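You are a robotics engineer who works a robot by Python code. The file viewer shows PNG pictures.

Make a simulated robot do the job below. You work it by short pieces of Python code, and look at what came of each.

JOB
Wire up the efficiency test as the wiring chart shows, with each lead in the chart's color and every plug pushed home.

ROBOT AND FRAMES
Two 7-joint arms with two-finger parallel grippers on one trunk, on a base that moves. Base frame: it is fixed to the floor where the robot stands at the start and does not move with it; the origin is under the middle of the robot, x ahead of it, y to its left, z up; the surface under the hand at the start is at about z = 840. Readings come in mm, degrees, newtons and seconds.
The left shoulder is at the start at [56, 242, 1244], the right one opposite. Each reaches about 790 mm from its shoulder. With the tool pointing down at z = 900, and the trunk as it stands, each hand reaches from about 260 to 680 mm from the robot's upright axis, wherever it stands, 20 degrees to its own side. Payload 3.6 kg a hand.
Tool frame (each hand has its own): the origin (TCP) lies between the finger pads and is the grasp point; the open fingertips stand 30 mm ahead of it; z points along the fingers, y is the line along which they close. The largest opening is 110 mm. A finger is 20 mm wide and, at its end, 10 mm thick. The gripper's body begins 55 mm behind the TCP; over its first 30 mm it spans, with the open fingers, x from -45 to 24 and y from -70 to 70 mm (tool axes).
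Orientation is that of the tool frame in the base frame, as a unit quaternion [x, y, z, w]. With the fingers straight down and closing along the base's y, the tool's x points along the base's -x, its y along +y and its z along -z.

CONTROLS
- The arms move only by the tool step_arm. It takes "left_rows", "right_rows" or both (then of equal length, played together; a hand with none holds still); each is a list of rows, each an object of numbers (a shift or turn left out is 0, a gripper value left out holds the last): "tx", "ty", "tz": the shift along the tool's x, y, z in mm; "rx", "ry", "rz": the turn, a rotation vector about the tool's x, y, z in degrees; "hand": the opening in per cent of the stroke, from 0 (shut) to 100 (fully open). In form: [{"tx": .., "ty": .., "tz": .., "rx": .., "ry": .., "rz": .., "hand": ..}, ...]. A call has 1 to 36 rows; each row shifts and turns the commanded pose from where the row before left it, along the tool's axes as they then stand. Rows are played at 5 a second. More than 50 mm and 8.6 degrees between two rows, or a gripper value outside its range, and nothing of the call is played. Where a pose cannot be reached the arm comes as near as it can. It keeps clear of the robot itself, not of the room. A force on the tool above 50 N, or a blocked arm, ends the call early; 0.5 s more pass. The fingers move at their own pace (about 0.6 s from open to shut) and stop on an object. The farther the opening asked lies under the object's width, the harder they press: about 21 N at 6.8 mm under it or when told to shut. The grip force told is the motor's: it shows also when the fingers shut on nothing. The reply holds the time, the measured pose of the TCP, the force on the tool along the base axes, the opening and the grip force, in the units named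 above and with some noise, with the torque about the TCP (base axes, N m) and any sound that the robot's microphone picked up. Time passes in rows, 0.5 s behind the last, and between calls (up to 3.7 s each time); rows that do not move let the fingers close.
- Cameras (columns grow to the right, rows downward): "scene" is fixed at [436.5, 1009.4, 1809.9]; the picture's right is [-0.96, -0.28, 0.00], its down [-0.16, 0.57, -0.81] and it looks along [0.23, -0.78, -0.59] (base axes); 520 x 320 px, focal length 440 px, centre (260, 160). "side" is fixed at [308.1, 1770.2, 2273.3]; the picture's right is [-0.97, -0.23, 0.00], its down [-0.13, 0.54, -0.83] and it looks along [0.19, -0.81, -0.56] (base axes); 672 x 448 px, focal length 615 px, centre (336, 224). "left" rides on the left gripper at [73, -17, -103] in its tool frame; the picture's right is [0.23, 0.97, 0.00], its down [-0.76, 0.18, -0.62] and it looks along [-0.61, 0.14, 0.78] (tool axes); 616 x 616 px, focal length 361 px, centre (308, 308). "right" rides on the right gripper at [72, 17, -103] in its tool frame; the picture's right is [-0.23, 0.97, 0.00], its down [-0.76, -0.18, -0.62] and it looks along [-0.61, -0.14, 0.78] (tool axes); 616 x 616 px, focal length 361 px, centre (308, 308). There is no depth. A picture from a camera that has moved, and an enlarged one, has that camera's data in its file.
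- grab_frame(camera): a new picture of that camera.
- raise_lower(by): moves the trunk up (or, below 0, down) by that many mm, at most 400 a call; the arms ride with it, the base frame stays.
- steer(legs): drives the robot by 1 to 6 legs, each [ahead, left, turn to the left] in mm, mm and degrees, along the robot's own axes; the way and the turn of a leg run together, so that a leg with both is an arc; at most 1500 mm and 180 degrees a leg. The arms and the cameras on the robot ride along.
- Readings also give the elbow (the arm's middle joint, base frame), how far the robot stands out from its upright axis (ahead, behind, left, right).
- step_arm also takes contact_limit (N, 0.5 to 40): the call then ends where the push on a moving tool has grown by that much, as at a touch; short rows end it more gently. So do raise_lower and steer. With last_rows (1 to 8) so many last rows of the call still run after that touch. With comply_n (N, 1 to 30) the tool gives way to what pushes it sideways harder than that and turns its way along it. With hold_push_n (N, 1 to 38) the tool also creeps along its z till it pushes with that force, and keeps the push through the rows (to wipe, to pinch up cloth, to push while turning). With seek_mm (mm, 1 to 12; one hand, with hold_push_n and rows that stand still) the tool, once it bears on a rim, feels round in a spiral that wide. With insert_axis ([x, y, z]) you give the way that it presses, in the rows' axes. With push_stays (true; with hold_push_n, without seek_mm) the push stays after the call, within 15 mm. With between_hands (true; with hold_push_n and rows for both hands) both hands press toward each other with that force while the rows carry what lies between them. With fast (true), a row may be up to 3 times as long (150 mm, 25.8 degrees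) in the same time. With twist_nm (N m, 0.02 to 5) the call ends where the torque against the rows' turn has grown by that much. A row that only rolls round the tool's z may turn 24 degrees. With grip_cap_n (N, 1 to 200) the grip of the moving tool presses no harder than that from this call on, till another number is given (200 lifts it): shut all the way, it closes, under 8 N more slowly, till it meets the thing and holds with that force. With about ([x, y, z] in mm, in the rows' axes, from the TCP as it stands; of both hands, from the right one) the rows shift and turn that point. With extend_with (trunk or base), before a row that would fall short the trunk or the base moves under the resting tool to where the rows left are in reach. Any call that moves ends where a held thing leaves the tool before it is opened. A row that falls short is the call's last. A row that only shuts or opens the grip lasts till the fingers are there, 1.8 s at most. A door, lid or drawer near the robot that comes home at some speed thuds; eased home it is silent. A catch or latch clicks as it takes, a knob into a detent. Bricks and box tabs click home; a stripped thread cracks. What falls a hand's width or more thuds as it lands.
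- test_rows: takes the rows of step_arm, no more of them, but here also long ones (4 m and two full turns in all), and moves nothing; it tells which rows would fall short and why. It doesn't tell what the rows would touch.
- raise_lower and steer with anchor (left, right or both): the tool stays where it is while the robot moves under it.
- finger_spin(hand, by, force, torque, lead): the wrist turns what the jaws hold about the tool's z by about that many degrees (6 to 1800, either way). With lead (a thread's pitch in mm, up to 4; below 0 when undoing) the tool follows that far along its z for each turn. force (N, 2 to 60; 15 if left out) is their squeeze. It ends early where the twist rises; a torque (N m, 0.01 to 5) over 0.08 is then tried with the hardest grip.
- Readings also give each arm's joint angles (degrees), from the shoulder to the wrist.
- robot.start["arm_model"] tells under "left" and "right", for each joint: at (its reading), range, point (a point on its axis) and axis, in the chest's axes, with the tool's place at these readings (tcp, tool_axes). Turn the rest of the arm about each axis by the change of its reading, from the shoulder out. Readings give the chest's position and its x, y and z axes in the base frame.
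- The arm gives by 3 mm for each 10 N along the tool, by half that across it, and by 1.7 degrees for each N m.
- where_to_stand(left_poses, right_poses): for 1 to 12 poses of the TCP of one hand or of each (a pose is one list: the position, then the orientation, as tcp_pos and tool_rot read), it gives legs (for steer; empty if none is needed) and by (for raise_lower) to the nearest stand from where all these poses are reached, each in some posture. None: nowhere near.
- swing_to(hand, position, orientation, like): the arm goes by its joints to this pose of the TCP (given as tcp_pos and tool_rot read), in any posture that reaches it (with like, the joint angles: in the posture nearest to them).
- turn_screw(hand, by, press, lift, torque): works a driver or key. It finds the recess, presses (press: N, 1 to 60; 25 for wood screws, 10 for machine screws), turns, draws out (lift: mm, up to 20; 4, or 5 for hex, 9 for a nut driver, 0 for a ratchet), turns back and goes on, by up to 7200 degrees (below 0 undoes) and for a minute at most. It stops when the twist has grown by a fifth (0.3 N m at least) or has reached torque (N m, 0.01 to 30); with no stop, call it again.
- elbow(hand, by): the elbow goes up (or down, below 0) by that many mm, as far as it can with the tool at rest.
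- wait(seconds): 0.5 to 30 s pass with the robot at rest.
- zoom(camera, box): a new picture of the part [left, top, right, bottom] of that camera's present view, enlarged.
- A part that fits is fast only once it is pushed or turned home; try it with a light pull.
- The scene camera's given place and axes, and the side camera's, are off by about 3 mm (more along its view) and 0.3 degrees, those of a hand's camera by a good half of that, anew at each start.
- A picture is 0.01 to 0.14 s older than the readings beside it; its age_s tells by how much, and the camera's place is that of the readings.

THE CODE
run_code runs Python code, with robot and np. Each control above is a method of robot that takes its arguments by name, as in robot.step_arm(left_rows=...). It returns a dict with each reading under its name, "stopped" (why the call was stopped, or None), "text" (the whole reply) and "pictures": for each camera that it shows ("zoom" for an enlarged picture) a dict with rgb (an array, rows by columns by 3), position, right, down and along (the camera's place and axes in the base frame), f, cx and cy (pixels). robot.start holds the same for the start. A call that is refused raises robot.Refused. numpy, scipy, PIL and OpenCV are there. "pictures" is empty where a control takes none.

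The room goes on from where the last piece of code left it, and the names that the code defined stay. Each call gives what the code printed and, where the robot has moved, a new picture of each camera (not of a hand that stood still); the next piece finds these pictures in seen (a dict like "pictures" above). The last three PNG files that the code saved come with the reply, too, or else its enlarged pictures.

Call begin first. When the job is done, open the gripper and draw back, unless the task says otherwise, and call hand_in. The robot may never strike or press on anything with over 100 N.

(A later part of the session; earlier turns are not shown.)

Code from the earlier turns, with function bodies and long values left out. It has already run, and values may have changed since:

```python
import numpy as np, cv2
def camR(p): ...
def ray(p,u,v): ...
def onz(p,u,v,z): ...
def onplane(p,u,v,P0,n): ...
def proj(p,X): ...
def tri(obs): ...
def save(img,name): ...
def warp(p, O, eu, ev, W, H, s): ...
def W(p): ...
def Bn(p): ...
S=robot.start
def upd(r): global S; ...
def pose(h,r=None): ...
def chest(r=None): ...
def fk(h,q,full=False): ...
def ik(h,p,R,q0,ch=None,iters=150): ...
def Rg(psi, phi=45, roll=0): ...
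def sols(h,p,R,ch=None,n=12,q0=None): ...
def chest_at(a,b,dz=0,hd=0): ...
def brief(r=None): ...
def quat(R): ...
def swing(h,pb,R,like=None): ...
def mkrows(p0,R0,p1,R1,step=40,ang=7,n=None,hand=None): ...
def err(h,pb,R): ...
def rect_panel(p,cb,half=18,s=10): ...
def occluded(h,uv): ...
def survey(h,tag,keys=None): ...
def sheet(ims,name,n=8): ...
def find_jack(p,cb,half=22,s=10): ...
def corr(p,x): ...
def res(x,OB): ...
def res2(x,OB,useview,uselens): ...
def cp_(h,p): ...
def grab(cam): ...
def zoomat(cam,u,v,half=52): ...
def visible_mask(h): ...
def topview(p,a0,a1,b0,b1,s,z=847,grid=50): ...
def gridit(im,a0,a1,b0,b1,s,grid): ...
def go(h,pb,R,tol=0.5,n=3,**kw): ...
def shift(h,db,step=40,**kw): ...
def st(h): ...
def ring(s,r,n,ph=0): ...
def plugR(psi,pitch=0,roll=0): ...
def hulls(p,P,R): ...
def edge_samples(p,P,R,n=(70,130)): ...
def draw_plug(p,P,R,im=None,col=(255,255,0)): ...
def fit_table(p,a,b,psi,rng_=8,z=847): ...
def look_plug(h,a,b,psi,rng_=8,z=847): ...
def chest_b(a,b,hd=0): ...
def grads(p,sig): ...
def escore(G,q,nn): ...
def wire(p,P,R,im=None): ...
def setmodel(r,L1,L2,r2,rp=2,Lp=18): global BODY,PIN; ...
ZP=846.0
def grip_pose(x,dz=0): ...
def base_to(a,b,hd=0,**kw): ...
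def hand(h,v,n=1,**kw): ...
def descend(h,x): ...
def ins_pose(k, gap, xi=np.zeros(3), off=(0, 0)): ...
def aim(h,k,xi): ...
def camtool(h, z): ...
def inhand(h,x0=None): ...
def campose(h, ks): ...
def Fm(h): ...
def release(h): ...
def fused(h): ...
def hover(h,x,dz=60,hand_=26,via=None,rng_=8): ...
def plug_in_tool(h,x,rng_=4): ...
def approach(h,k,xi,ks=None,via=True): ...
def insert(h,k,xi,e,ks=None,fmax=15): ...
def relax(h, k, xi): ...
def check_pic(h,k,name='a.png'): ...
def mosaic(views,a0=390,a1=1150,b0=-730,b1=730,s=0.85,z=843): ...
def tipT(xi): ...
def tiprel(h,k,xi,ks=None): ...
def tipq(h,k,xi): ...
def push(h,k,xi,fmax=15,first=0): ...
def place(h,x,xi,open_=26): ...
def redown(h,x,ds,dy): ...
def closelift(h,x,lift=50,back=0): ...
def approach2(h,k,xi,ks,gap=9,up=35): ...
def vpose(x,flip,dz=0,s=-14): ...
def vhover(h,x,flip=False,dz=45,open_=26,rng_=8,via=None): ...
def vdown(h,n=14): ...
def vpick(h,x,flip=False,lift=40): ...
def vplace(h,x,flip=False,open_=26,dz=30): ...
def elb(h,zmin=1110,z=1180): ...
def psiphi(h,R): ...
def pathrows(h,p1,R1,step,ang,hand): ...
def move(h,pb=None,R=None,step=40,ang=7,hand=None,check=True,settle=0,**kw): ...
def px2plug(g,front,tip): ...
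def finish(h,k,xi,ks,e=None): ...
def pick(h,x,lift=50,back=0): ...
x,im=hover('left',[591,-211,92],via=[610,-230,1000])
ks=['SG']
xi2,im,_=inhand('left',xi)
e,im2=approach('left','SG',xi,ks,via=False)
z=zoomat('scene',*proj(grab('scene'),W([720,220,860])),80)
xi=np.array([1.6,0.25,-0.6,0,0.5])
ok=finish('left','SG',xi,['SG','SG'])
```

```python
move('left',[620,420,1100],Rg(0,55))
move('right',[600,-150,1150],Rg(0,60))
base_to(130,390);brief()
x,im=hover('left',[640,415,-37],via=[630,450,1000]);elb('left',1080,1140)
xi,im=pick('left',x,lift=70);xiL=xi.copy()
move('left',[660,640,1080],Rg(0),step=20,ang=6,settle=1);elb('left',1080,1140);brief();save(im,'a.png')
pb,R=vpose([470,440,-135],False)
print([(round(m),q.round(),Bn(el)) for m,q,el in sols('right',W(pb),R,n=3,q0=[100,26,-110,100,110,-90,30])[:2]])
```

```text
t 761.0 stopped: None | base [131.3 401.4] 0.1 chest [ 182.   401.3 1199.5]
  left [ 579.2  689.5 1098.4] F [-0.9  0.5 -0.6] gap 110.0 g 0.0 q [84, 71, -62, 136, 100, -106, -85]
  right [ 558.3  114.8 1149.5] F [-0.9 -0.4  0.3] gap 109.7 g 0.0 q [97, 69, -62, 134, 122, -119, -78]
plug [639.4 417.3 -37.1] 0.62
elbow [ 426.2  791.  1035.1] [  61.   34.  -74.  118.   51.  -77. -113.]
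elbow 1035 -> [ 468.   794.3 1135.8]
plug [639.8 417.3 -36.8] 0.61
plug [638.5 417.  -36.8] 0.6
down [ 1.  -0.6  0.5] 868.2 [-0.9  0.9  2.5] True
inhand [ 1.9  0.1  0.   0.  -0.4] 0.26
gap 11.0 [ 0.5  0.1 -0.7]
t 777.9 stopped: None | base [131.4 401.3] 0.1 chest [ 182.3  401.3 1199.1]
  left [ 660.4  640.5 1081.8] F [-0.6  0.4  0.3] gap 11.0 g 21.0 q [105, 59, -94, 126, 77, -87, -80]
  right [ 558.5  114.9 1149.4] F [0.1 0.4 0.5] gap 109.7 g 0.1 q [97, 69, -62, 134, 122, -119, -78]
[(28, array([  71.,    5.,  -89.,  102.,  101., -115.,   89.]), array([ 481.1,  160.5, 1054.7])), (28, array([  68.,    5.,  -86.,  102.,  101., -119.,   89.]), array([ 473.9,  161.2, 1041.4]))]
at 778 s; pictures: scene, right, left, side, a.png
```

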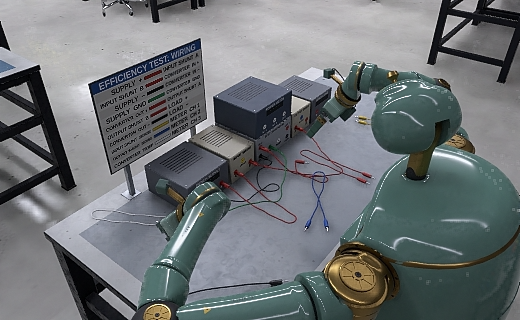

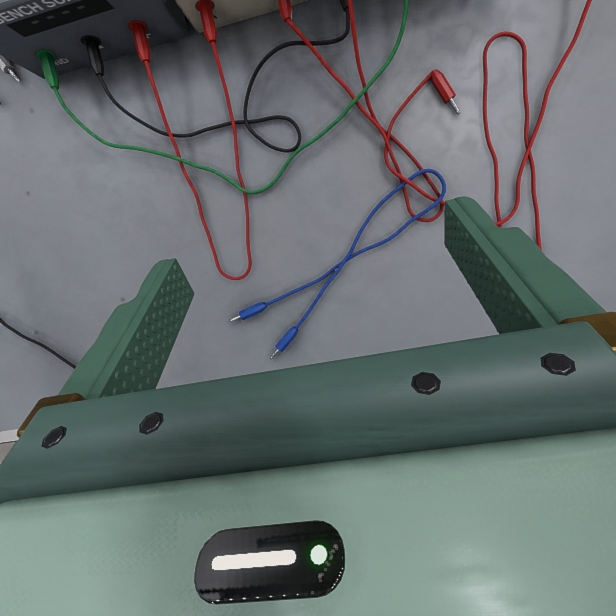

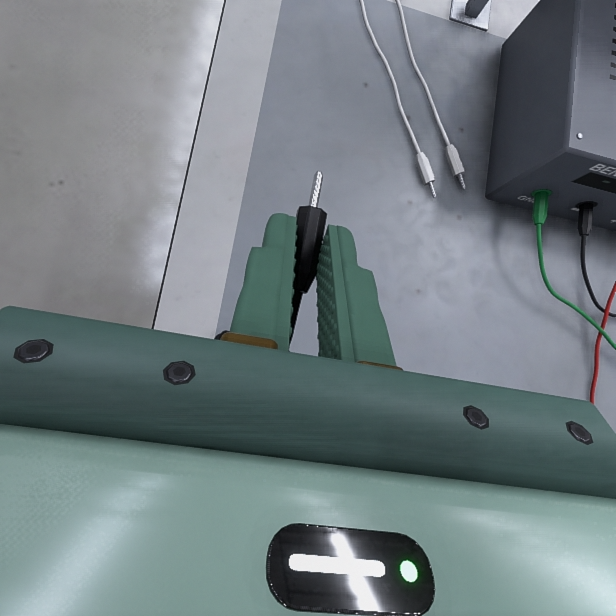

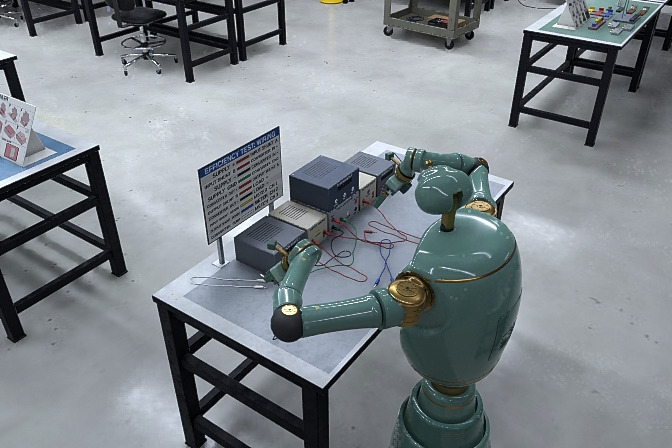

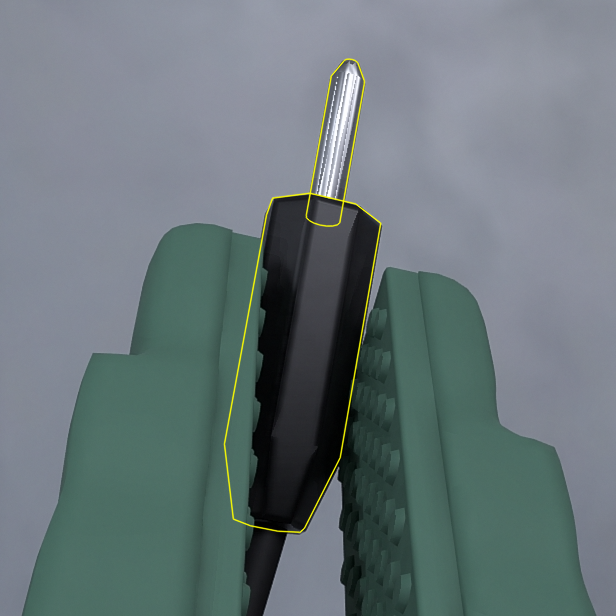

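```python
move('right',[520,250,1040],Rg(-60,85),hand=26)
x,im=vhover('right',[472,441,-135],via=[490,400,960],rng_=12);save(im,'a.png');brief()
```

```text
plug [ 460.   452.9 -123.5] 0.12
elbow [ 514.2  177.3 1190.9] [  98.    2. -107.  104.  111.  -87.   83.]
t 784.1 stopped: None | base [131.4 401.3] 0.1 chest [ 181.6  402.  1198.8]
  left [ 660.2  640.7 1081.7] F [-0.4  0.9 -0.9] gap 11.0 g 21.1 q [105, 59, -94, 126, 77, -87, -80]
  right [483.4 451.8 917.1] F [ 0.6  1.  -0.6] gap 28.4 g 0.1 q [98, 2, -107, 104, 111, -87, 83]
at 784 s; pictures: scene, right, side, a.png
```

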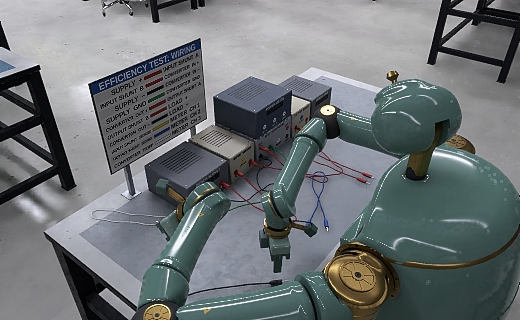

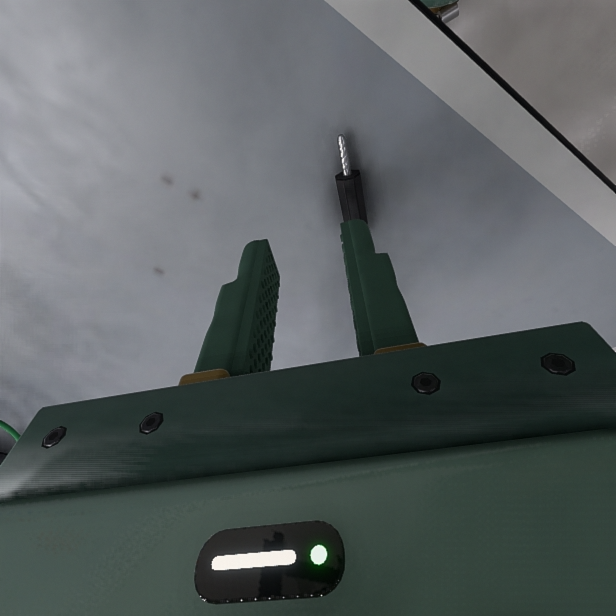

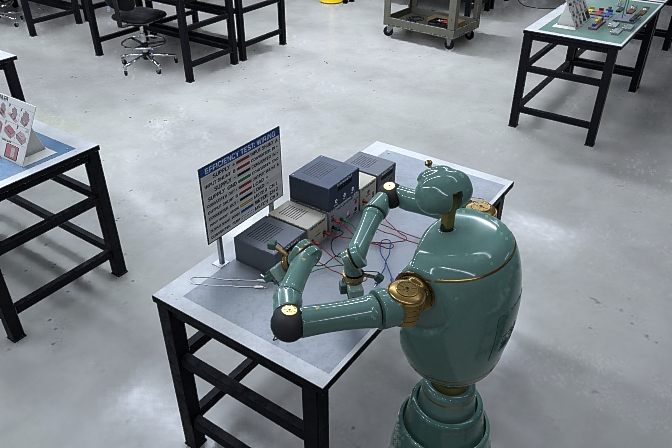

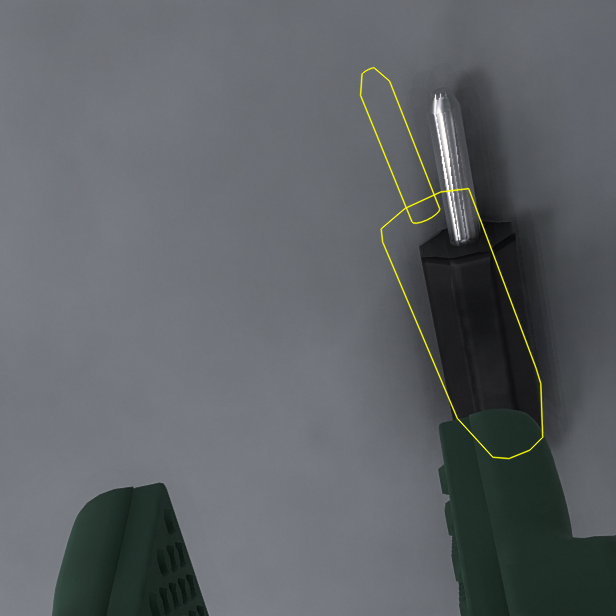

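```python
x=px2plug(grab('right'),(347.5,174),(341,135));print(x)
x,im=vhover('right',x,via=vpose(x,False,50)[0])
save(im,'a.png')
```

```text
[ 459.5  458.9 -134.7]
plug [ 458.5  460.4 -134.9] 0.5
elbow [ 512.1  195.9 1191.8] [  98.   -2. -107.  103.  112.  -87.   86.]
at 786 s; pictures: scene, right, side, a.png
```

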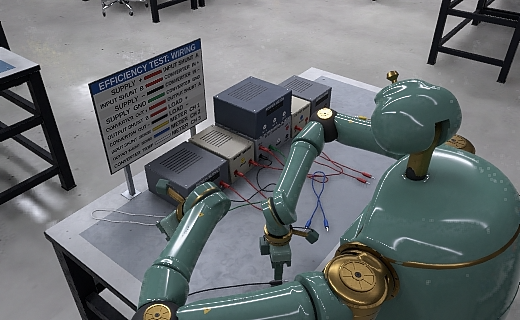

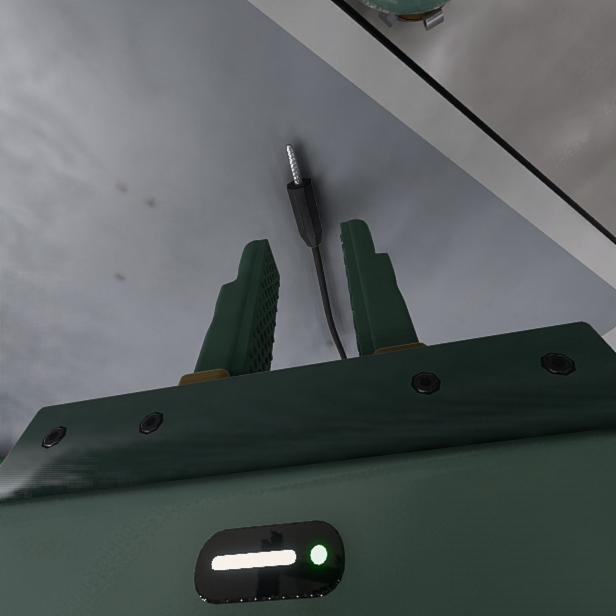

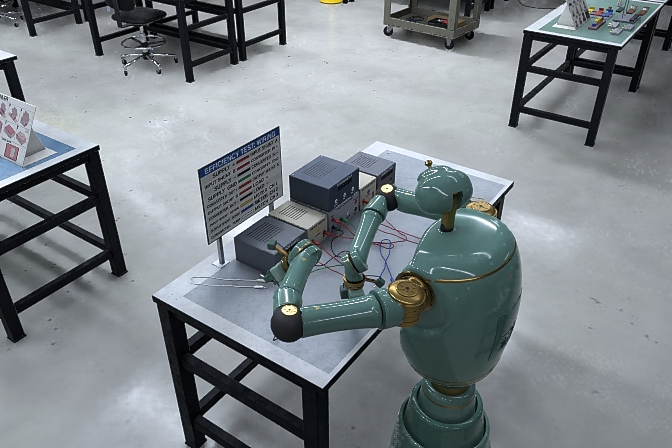

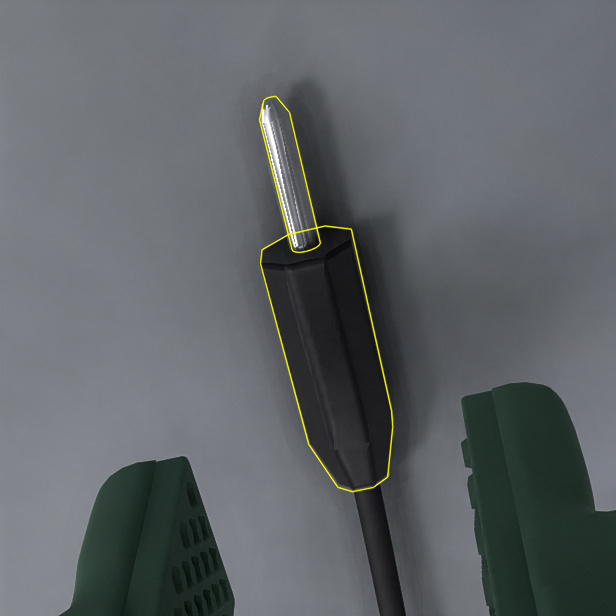

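```python
vpick('right',x,lift=60)
move('right',[540,360,1030],Rg(-60,90),step=20,ang=7)
move('left',[660,640,1150],Rg(0),step=20)
move('right',[600,290,1140],Rg(0,90),step=20,ang=7,settle=2);brief()
z=zoomat('side',*proj(grab('side'),W([600,450,1000])),100);save(z['rgb'],'c.png')
```

```text
down at 869.4 True
gap 11.1 [ 0.4  1.1 -0.2]
t 800.1 stopped: None | base [131.4 401.3] 0.1 chest [ 181.9  401.1 1198.7]
  left [ 658.9  639.  1150.8] F [-1.1  0.  -0.1] gap 11.0 g 20.5 q [113, 58, -90, 124, 90, -94, -83]
  right [ 599.3  290.4 1142.8] F [-0.  -0.4 -0.7] gap 11.1 g 21.4 q [106, 28, -75, 97, 151, -137, -56]
at 800 s; pictures: scene, right, left, side, c.png
```

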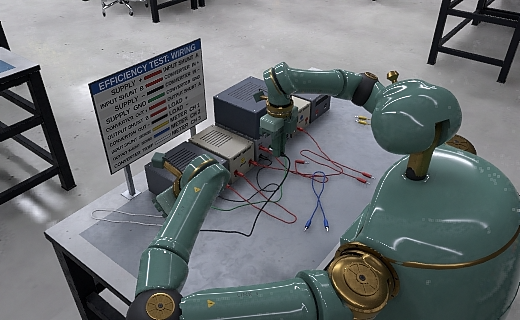

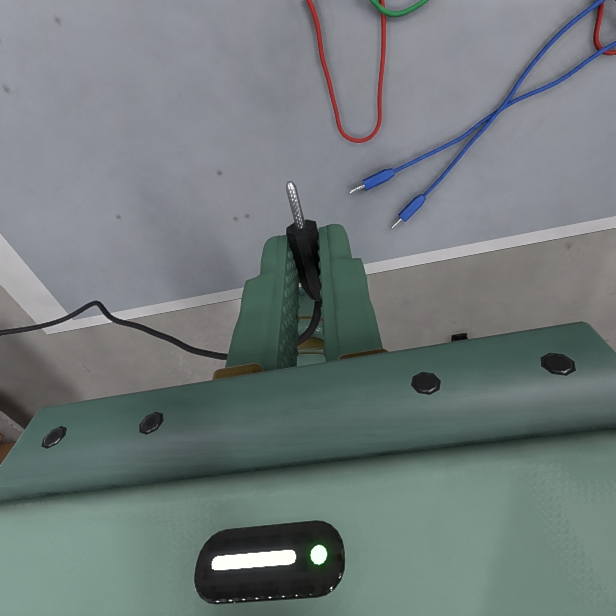

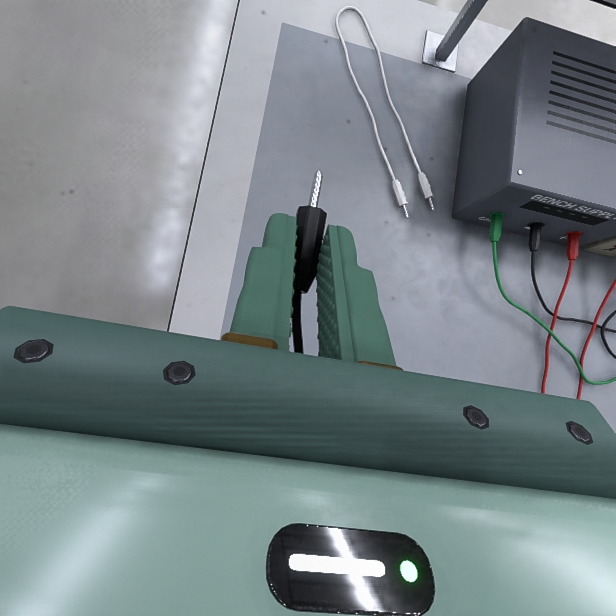

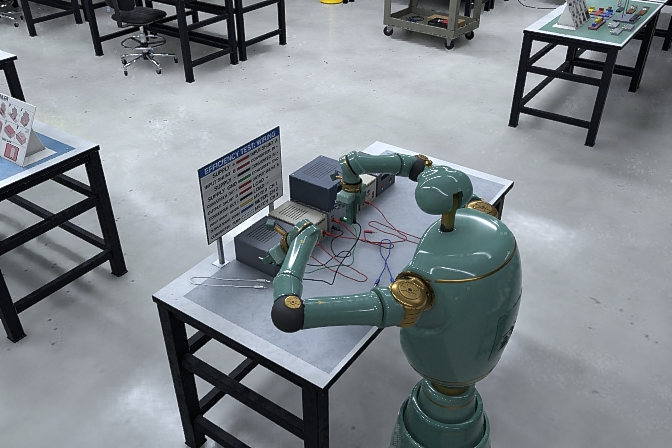

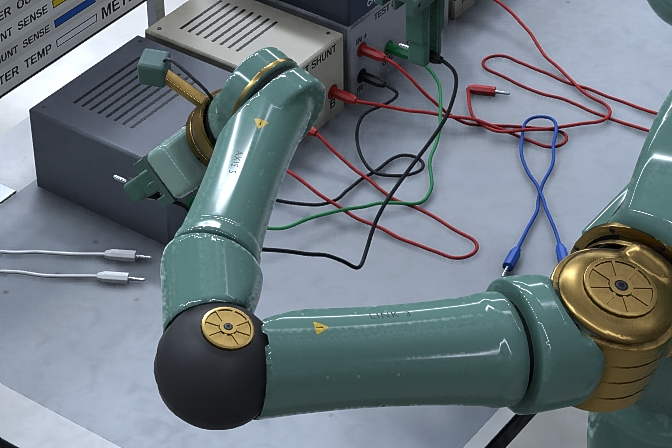

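```python
base_to(150,-250);brief()
move('left',[670,-70,1060],Rg(0),step=20)
vplace('right',[680,-345,0],dz=60)
move('right',[620,-520,1080],Rg(0,60),hand=26)
move('left',[700,-110,980],Rg(0),step=15);elb('left',1080,1130)
ks=['OUT-','OUT+','CT','OS']
xi=xiL.copy();x2,im,_=inhand('left',xi)
e,im2=approach2('left','OUT-',xi,ks,gap=14);save(np.hstack([im,im2]),'a.png')
```

```text
t 804.6 stopped: None | base [ 141.9 -247.5] -1.4 chest [ 190.  -246.4 1200.2]
  left [ 674.1  -20.1 1150.4] F [-1.  -0.6 -1.3] gap 10.9 g 20.8 q [113, 58, -90, 124, 90, -94, -83]
  right [ 603.8 -367.9 1141.5] F [-0.4  1.2 -0.3] gap 11.0 g 21.2 q [106, 28, -75, 97, 151, -137, -56]
down at 871.2 True
inhand [ 2.2  0.1 -0.8  0.   0.8] 0.26
above [-25.8  -1.4  40.1]
inhand [ 2.2 -0.  -0.8  0.  -0.1] 0.22
tip [-16.2   1.3  -0.2] F [ 0.1  0.2 -0.2]
at 825 s; pictures: scene, right, left, side, a.png
```

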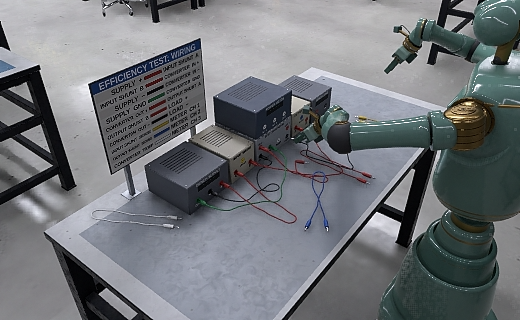

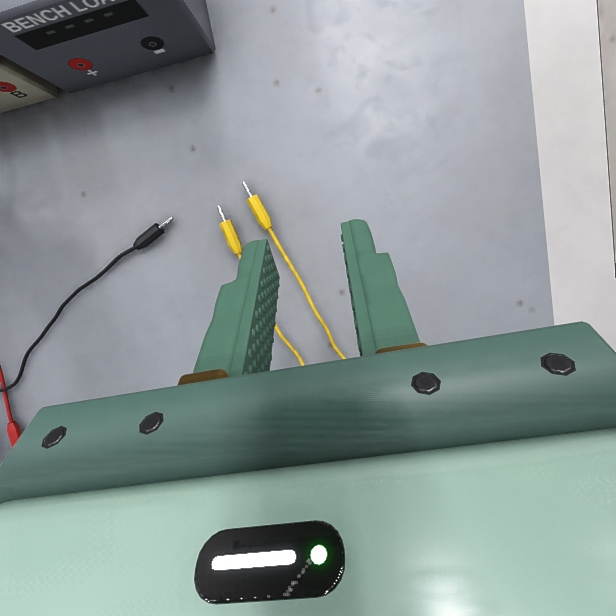

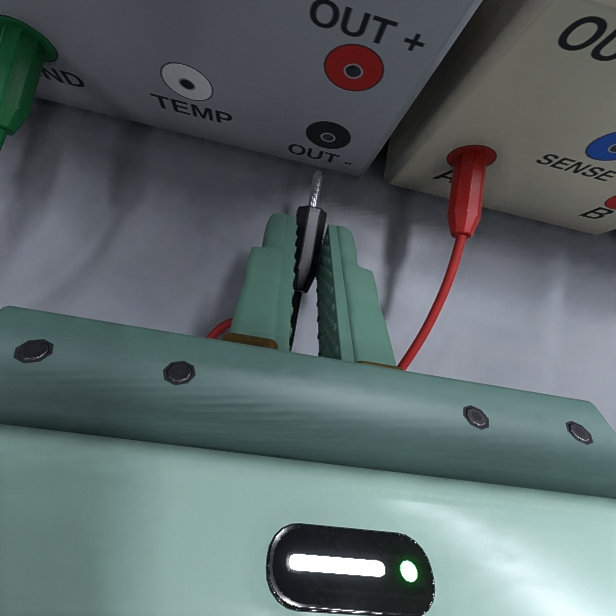

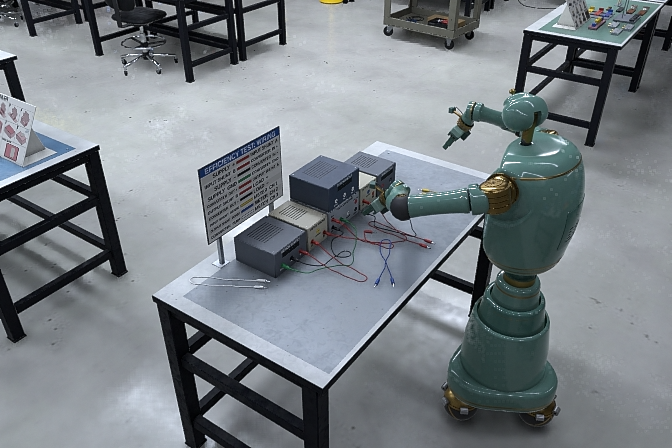

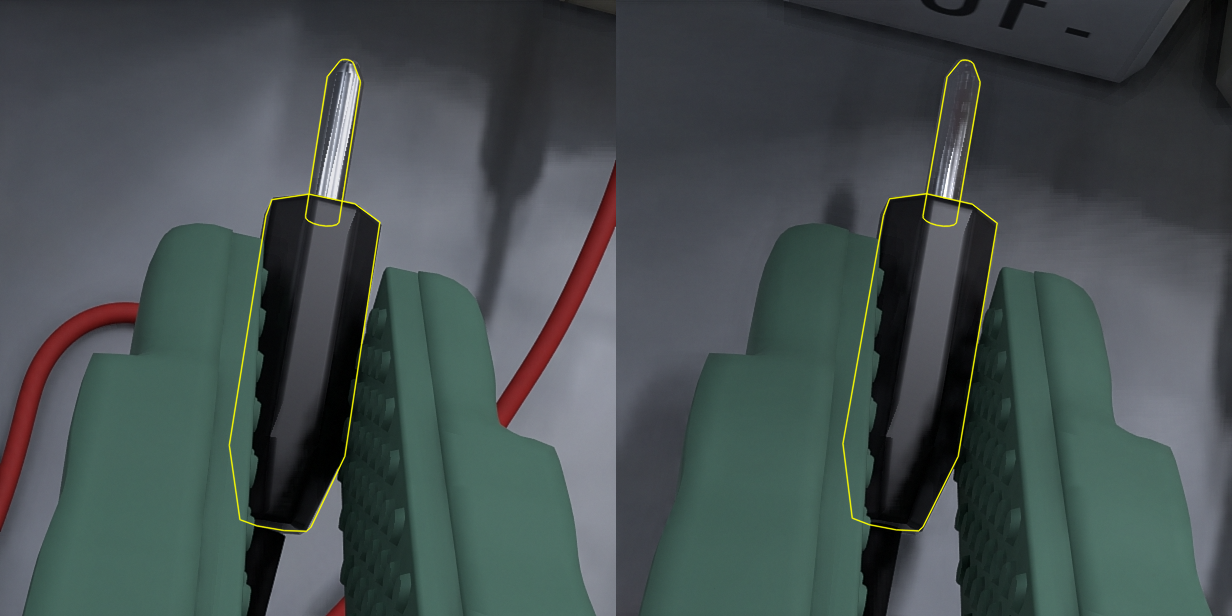

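```python
xi=np.array([2.2,0,-0.8,0,-0.1])
ok=finish('left','OUT-',xi,ks)
if ok:
    move('left',[600,-60,1080],Rg(0,60),hand=100,settle=1);V=[('left',grab('left'))]
    move('right',[540,-340,1080],Rg(0,70),hand=100,settle=1);V.append(('right',grab('right')))
    save(mosaic(V,400,870,-600,200,1.3),'b.png')
```

```text
tip [-4.7 -1.6  0.3]
tip [-4.6  0.  -0. ]
-0.0/0,-0,0 | 0.7/-2,-1,0 | 3.2/-2,-2,1 | 4.3/-2,-2,1 | 5.5/-4,-1,1 | 8.7/-3,-2,1 | 9.5/-3,-2,0 | 10.6/-3,-1,0 | 11.7/-5,-2,1 | 11.5/-7,-1,1 | 12.8/-10,-1,1 | 15.6/-8,-2,2 snap| 17.3/-8,-1,1 | 17.1/-12,0,1 | 17.8/-15,-0,1 | 
snap True depth 17.8
camera depth [18.2 -0.1  0.5]
pull [ 1.5 -3.6  0.2] [18.3  1.   0.8]
rest [-3.2 -1.7  1. ] [18.3  1.1  0.7]
at 859 s; pictures: scene, right, left, side, a.png, b.png
```

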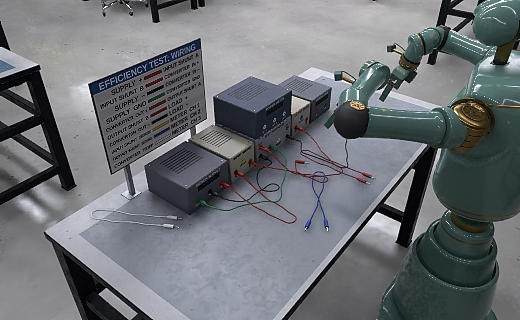

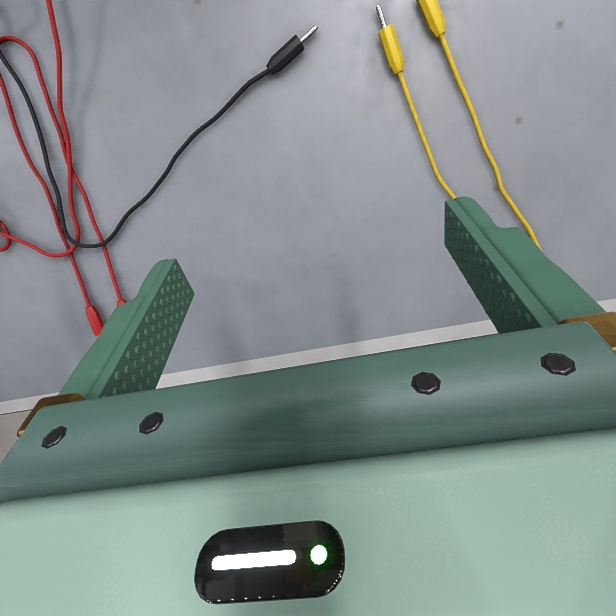

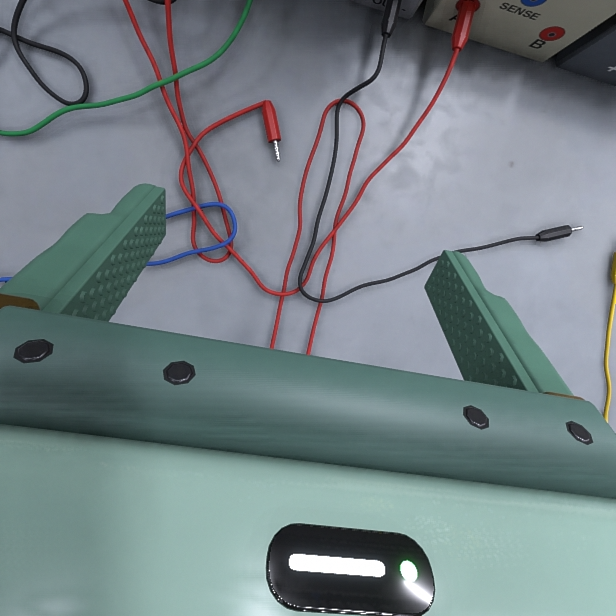

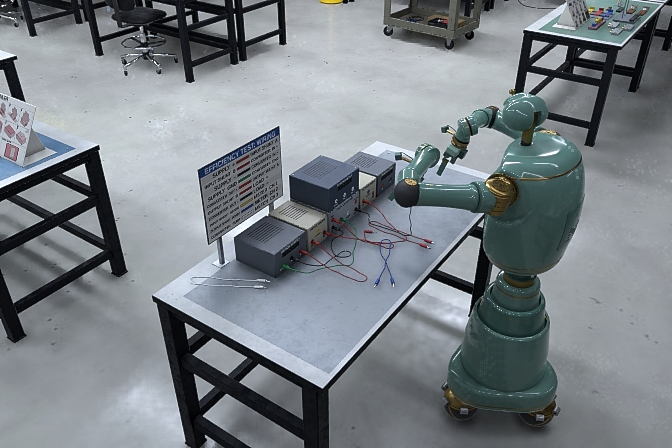

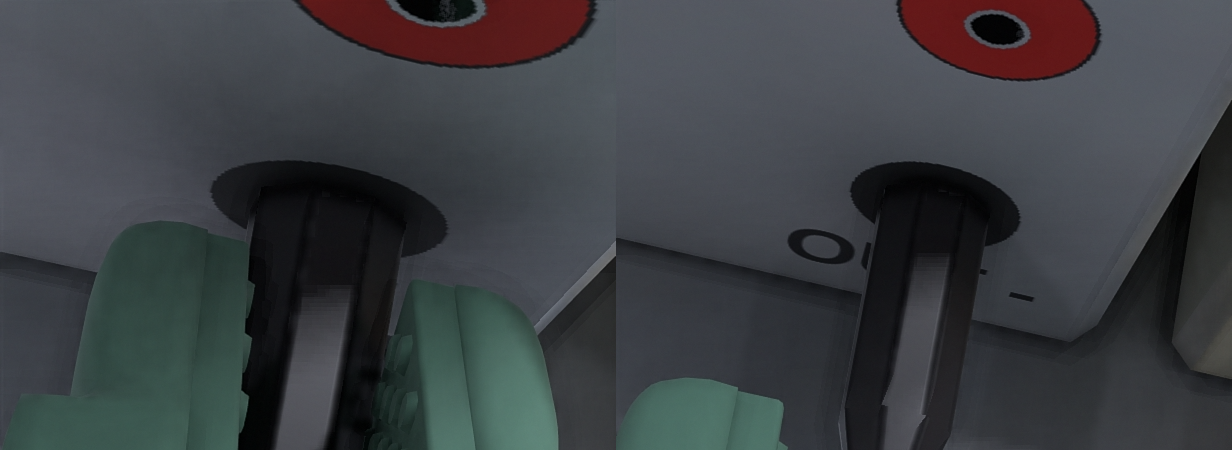

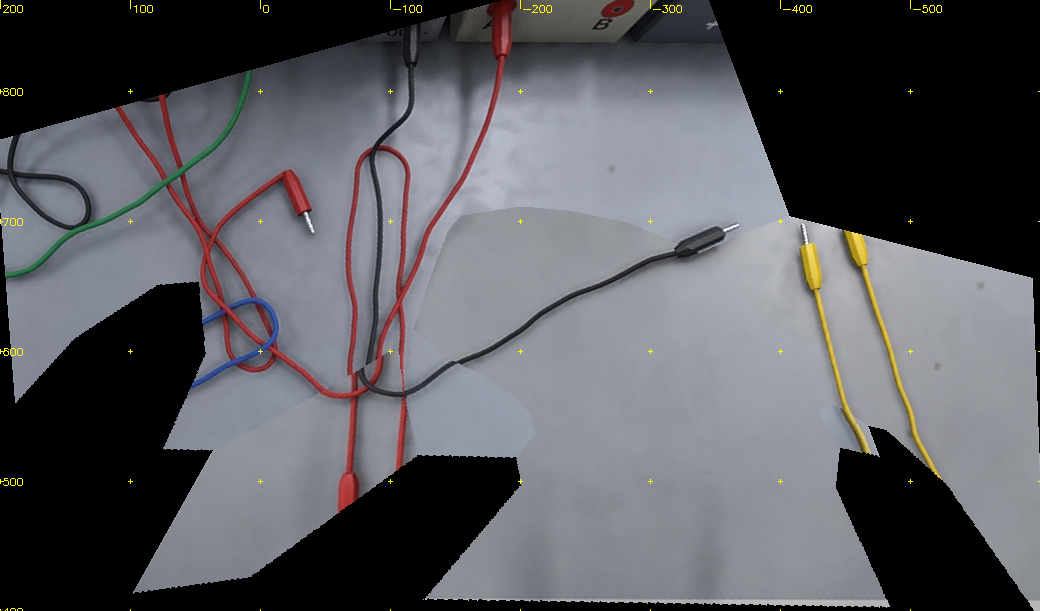

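```python
move('left',[600,60,1100],Rg(0,55))
x=px2plug(grab('right'),(299,42),(316,27));print(x)
x,im=hover('right',x,via=[660,-330,1000]);elb('right',1080,1130)
xi,im=pick('right',x,lift=50)
ks=['L-','L+','OB']
e,im2=approach('right','L-',xi,ks);save(np.hstack([im,im2]),'a.png')
```

```text
[ 688.7 -349.   -67.1]
plug [ 689.3 -350.   -67. ] 0.6
elbow [ 512.2 -444.1 1159.7] [  93.   -5. -110.   68.  114. -133.   10.]
plug [ 689.4 -351.2  -66.4] 0.6
plug [ 688.8 -350.4  -67.4] 0.51
down [ 1.5 -1.1  0.6] 868.5 [-0.9 -1.3  2.5] True
inhand [ 1.4 -1.1  0.   0.   0.2] 0.32
gap 11.2 [ 0.5  0.4 -0.4]
inhand [ 1.9 -1.  -1.5  0.   0.4] 0.19
tip [-19.2   0.5  -2.2] F [-0.1  0.1 -0.3]
at 878 s; pictures: scene, right, left, side, a.png
```

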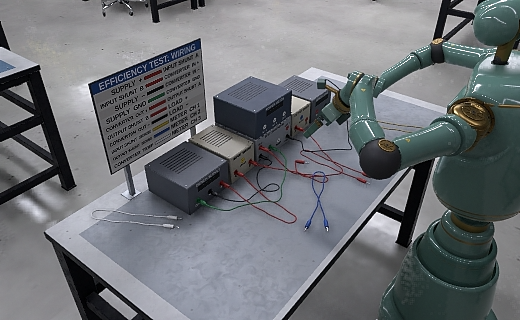

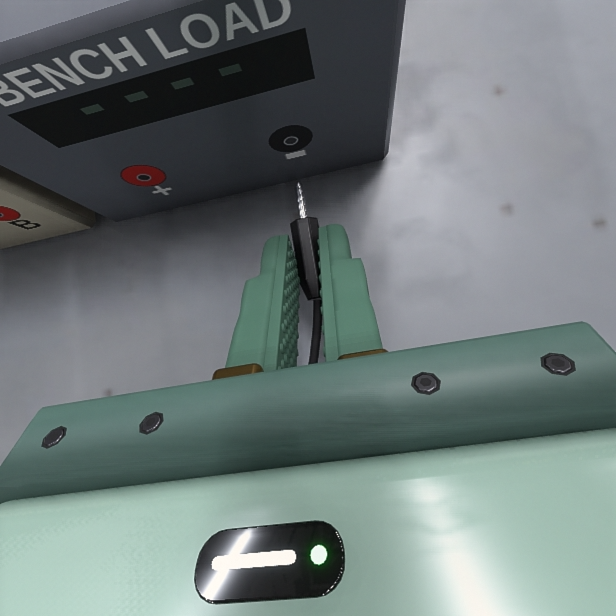

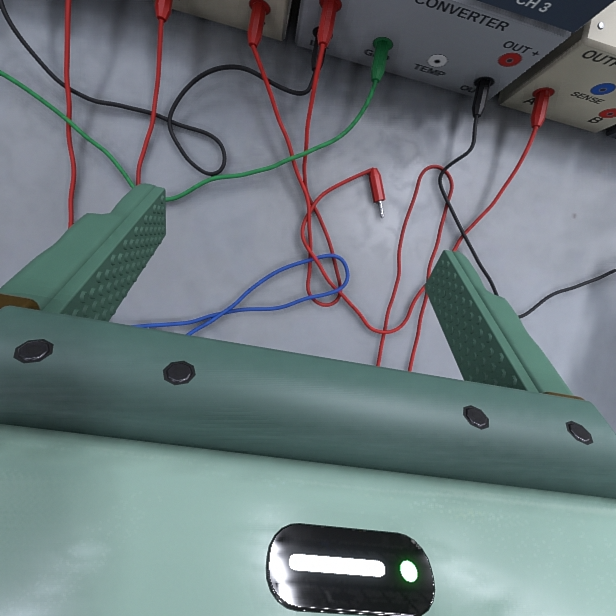

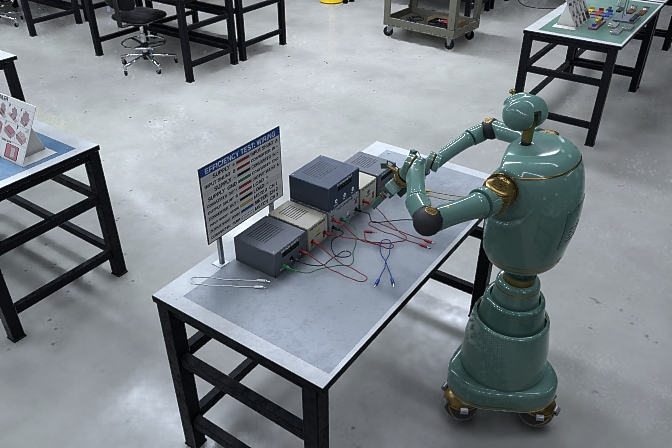

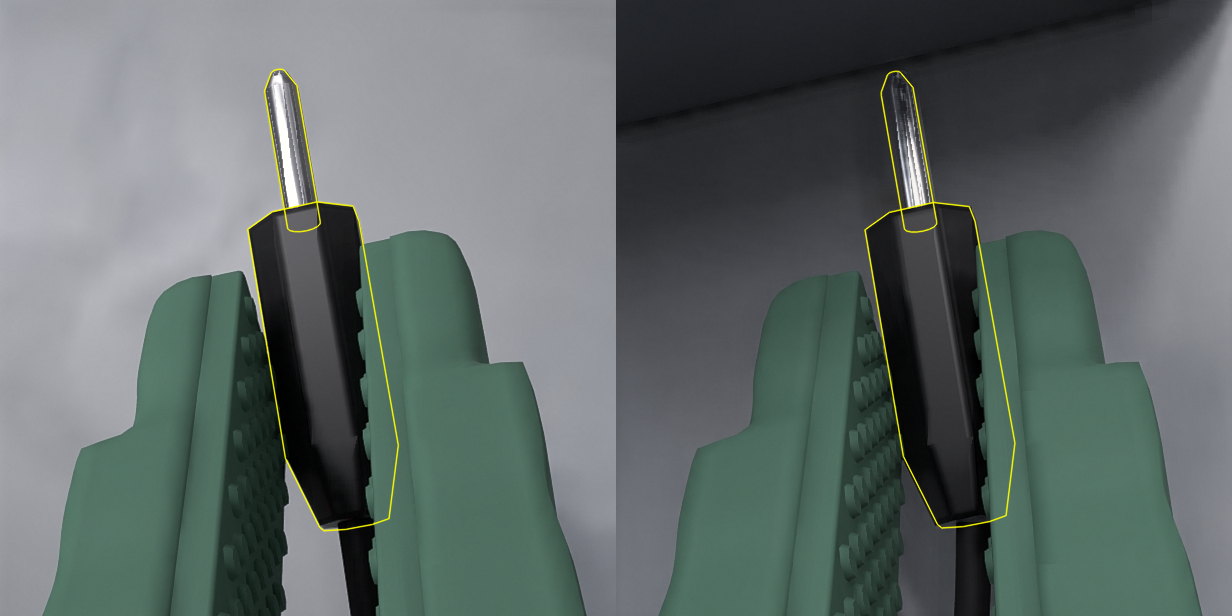

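```python
xi=np.array([1.9,-1.0,-1.5,0,0.2])
ok=finish('right','L-',xi,ks)
if ok:
    move('right',[540,-200,1060],Rg(0,70),hand=100,settle=1);V=[('right',grab('right'))]
    save(mosaic(V,400,870,-500,100,1.3),'b.png')
```

```text
tip [-4.8  1.6 -0. ]
tip [-4.8 -0.1  0.4]
-1.6/0,0,-0 | 0.6/-1,1,0 | 2.9/-1,1,2 | 3.6/-2,2,1 | 4.6/-3,1,1 | 7.6/-2,-0,1 | 8.0/-3,0,1 | 10.8/-4,1,1 | 10.9/-5,1,1 | 11.1/-6,2,1 | 11.9/-9,1,2 | 14.5/-8,2,1 | 15.9/-8,2,1 snap| 17.2/-11,1,2 | 16.6/-13,-1,2 | 16.6/-19,-1,2 | 
snap True depth 16.6
camera depth [17.8 -0.4  1.3]
pull [ 4.4  1.6 -0.3] [15.8  0.4  1.1]
rest [-1.7  1.4 -0.4] [15.7  0.5  1. ]
at 914 s; pictures: scene, right, side, a.png, b.png
```

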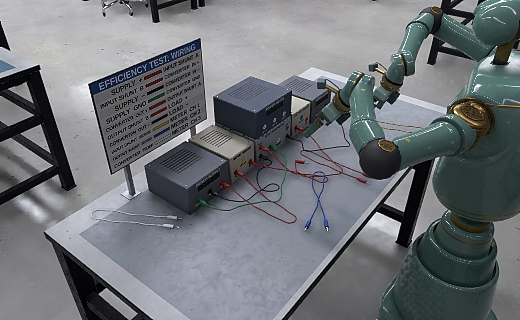

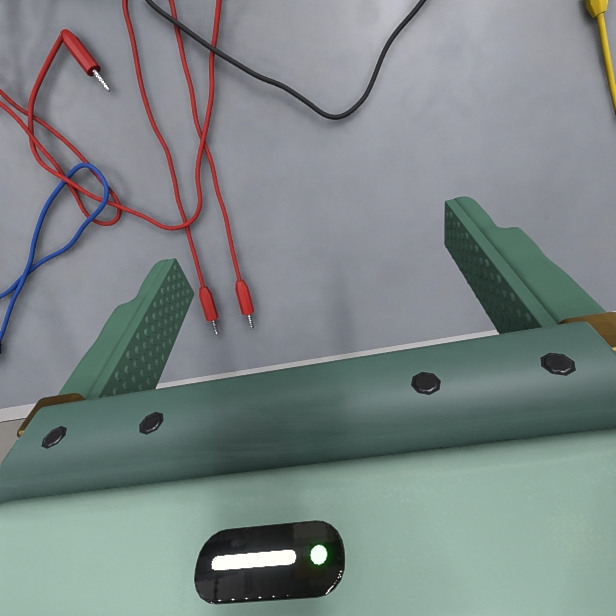

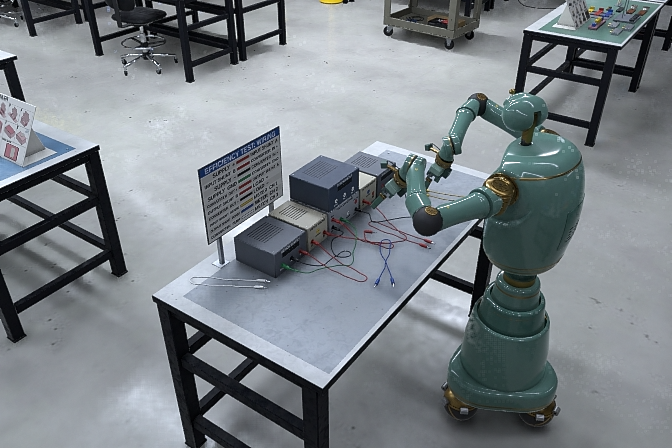

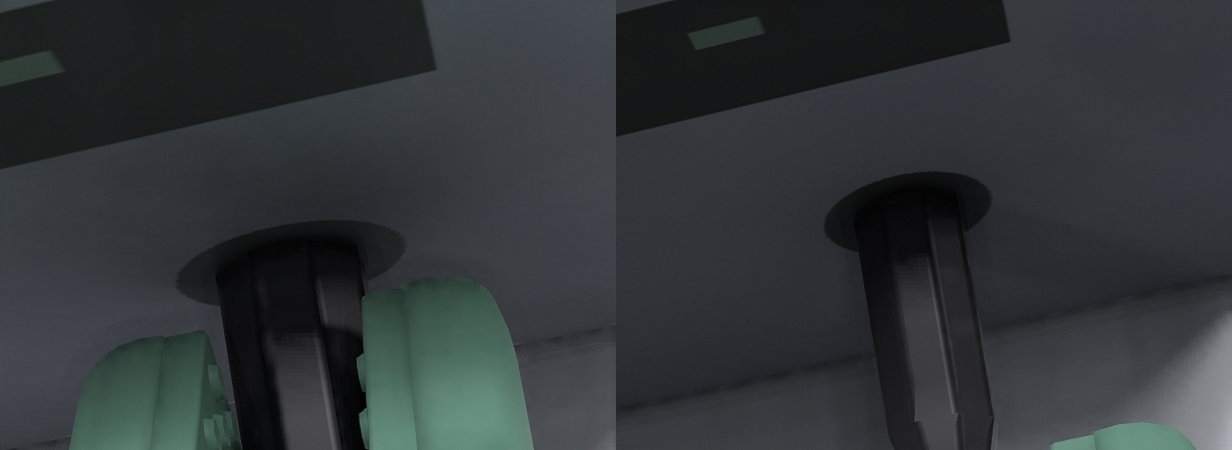

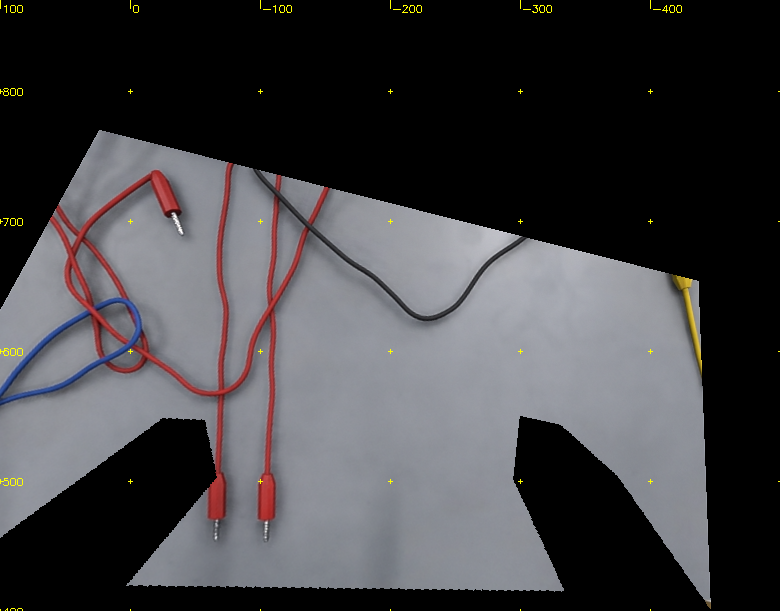

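```python
move('left',[600,200,1100],Rg(0,55))
x,im=vhover('right',[472,-104,179],via=[500,-140,1000])
vpick('right',x,lift=25)
pb,R=vpose([490,-240,-100],False,25);move('right',pb,R,step=15,ang=7)
vplace('right',[570,-340,-30],dz=25)
x,im2=vhover('right',[472,-66,179],via=[500,-100,980],rng_=10);save(np.hstack([im,im2]),'a.png')
```

```text
plug [ 473.6 -105.2  178.9] 0.82
elbow [ 492.6 -368.  1219.9] [ 105.  -19. -113.   84.  122.  -77.  120.]
down at 870.0 True
gap 11.2 [-0.4 -1.   0.4]
down at 871.3 True
plug [474.2 -67.5 178.9] 0.82
elbow [ 482.7 -347.1 1181.4] [  97.  -23. -106.   74.  120.  -89.  122.]
at 947 s; pictures: scene, right, left, side, a.png
```

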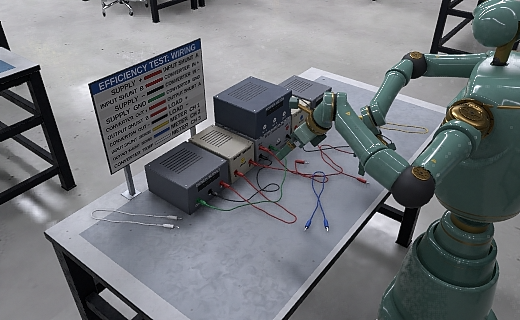

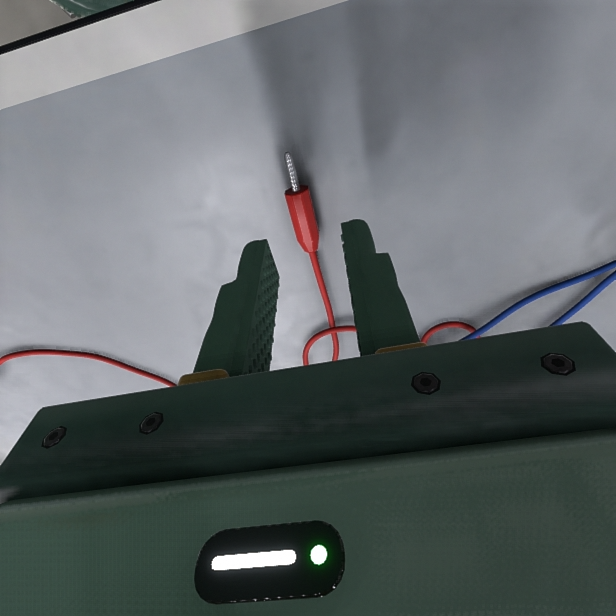

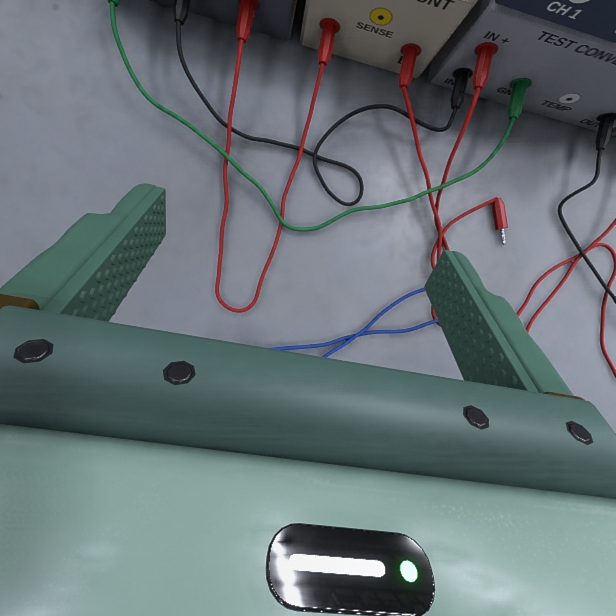

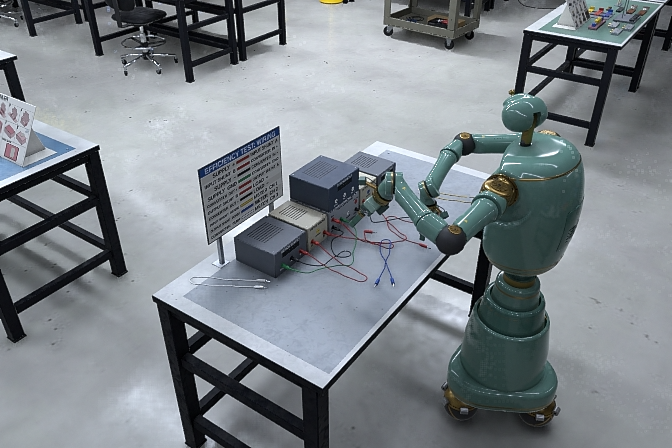

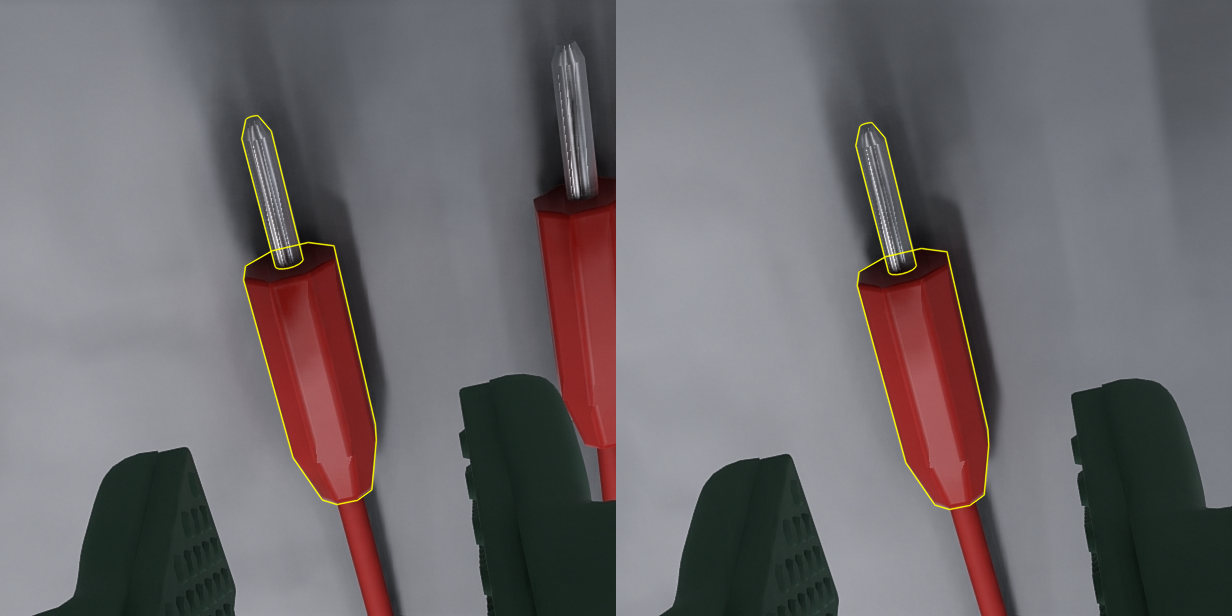

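```python
base_to(130,-170,anchor='right')
x,im2=look_plug('right',*x,z=ZP)
vpick('right',x,lift=25)
pb,R=vpose([470,-230,-100],False,25);move('right',pb,R,step=15,ang=7)
vplace('right',[505,-385,-45],dz=25)
move('right',[560,-250,1080],Rg(0,65),hand=100,settle=1);V=[('right',grab('right'))]
save(mosaic(V,400,870,-520,100,1.3),'b.png')
```

```text
plug [473.1 -67.2 179. ] 0.82
down at 870.7 True
gap 11.4 [-0.1 -0.1  0.3]
down at 870.6 True
at 969 s; pictures: scene, right, left, side, b.png
```

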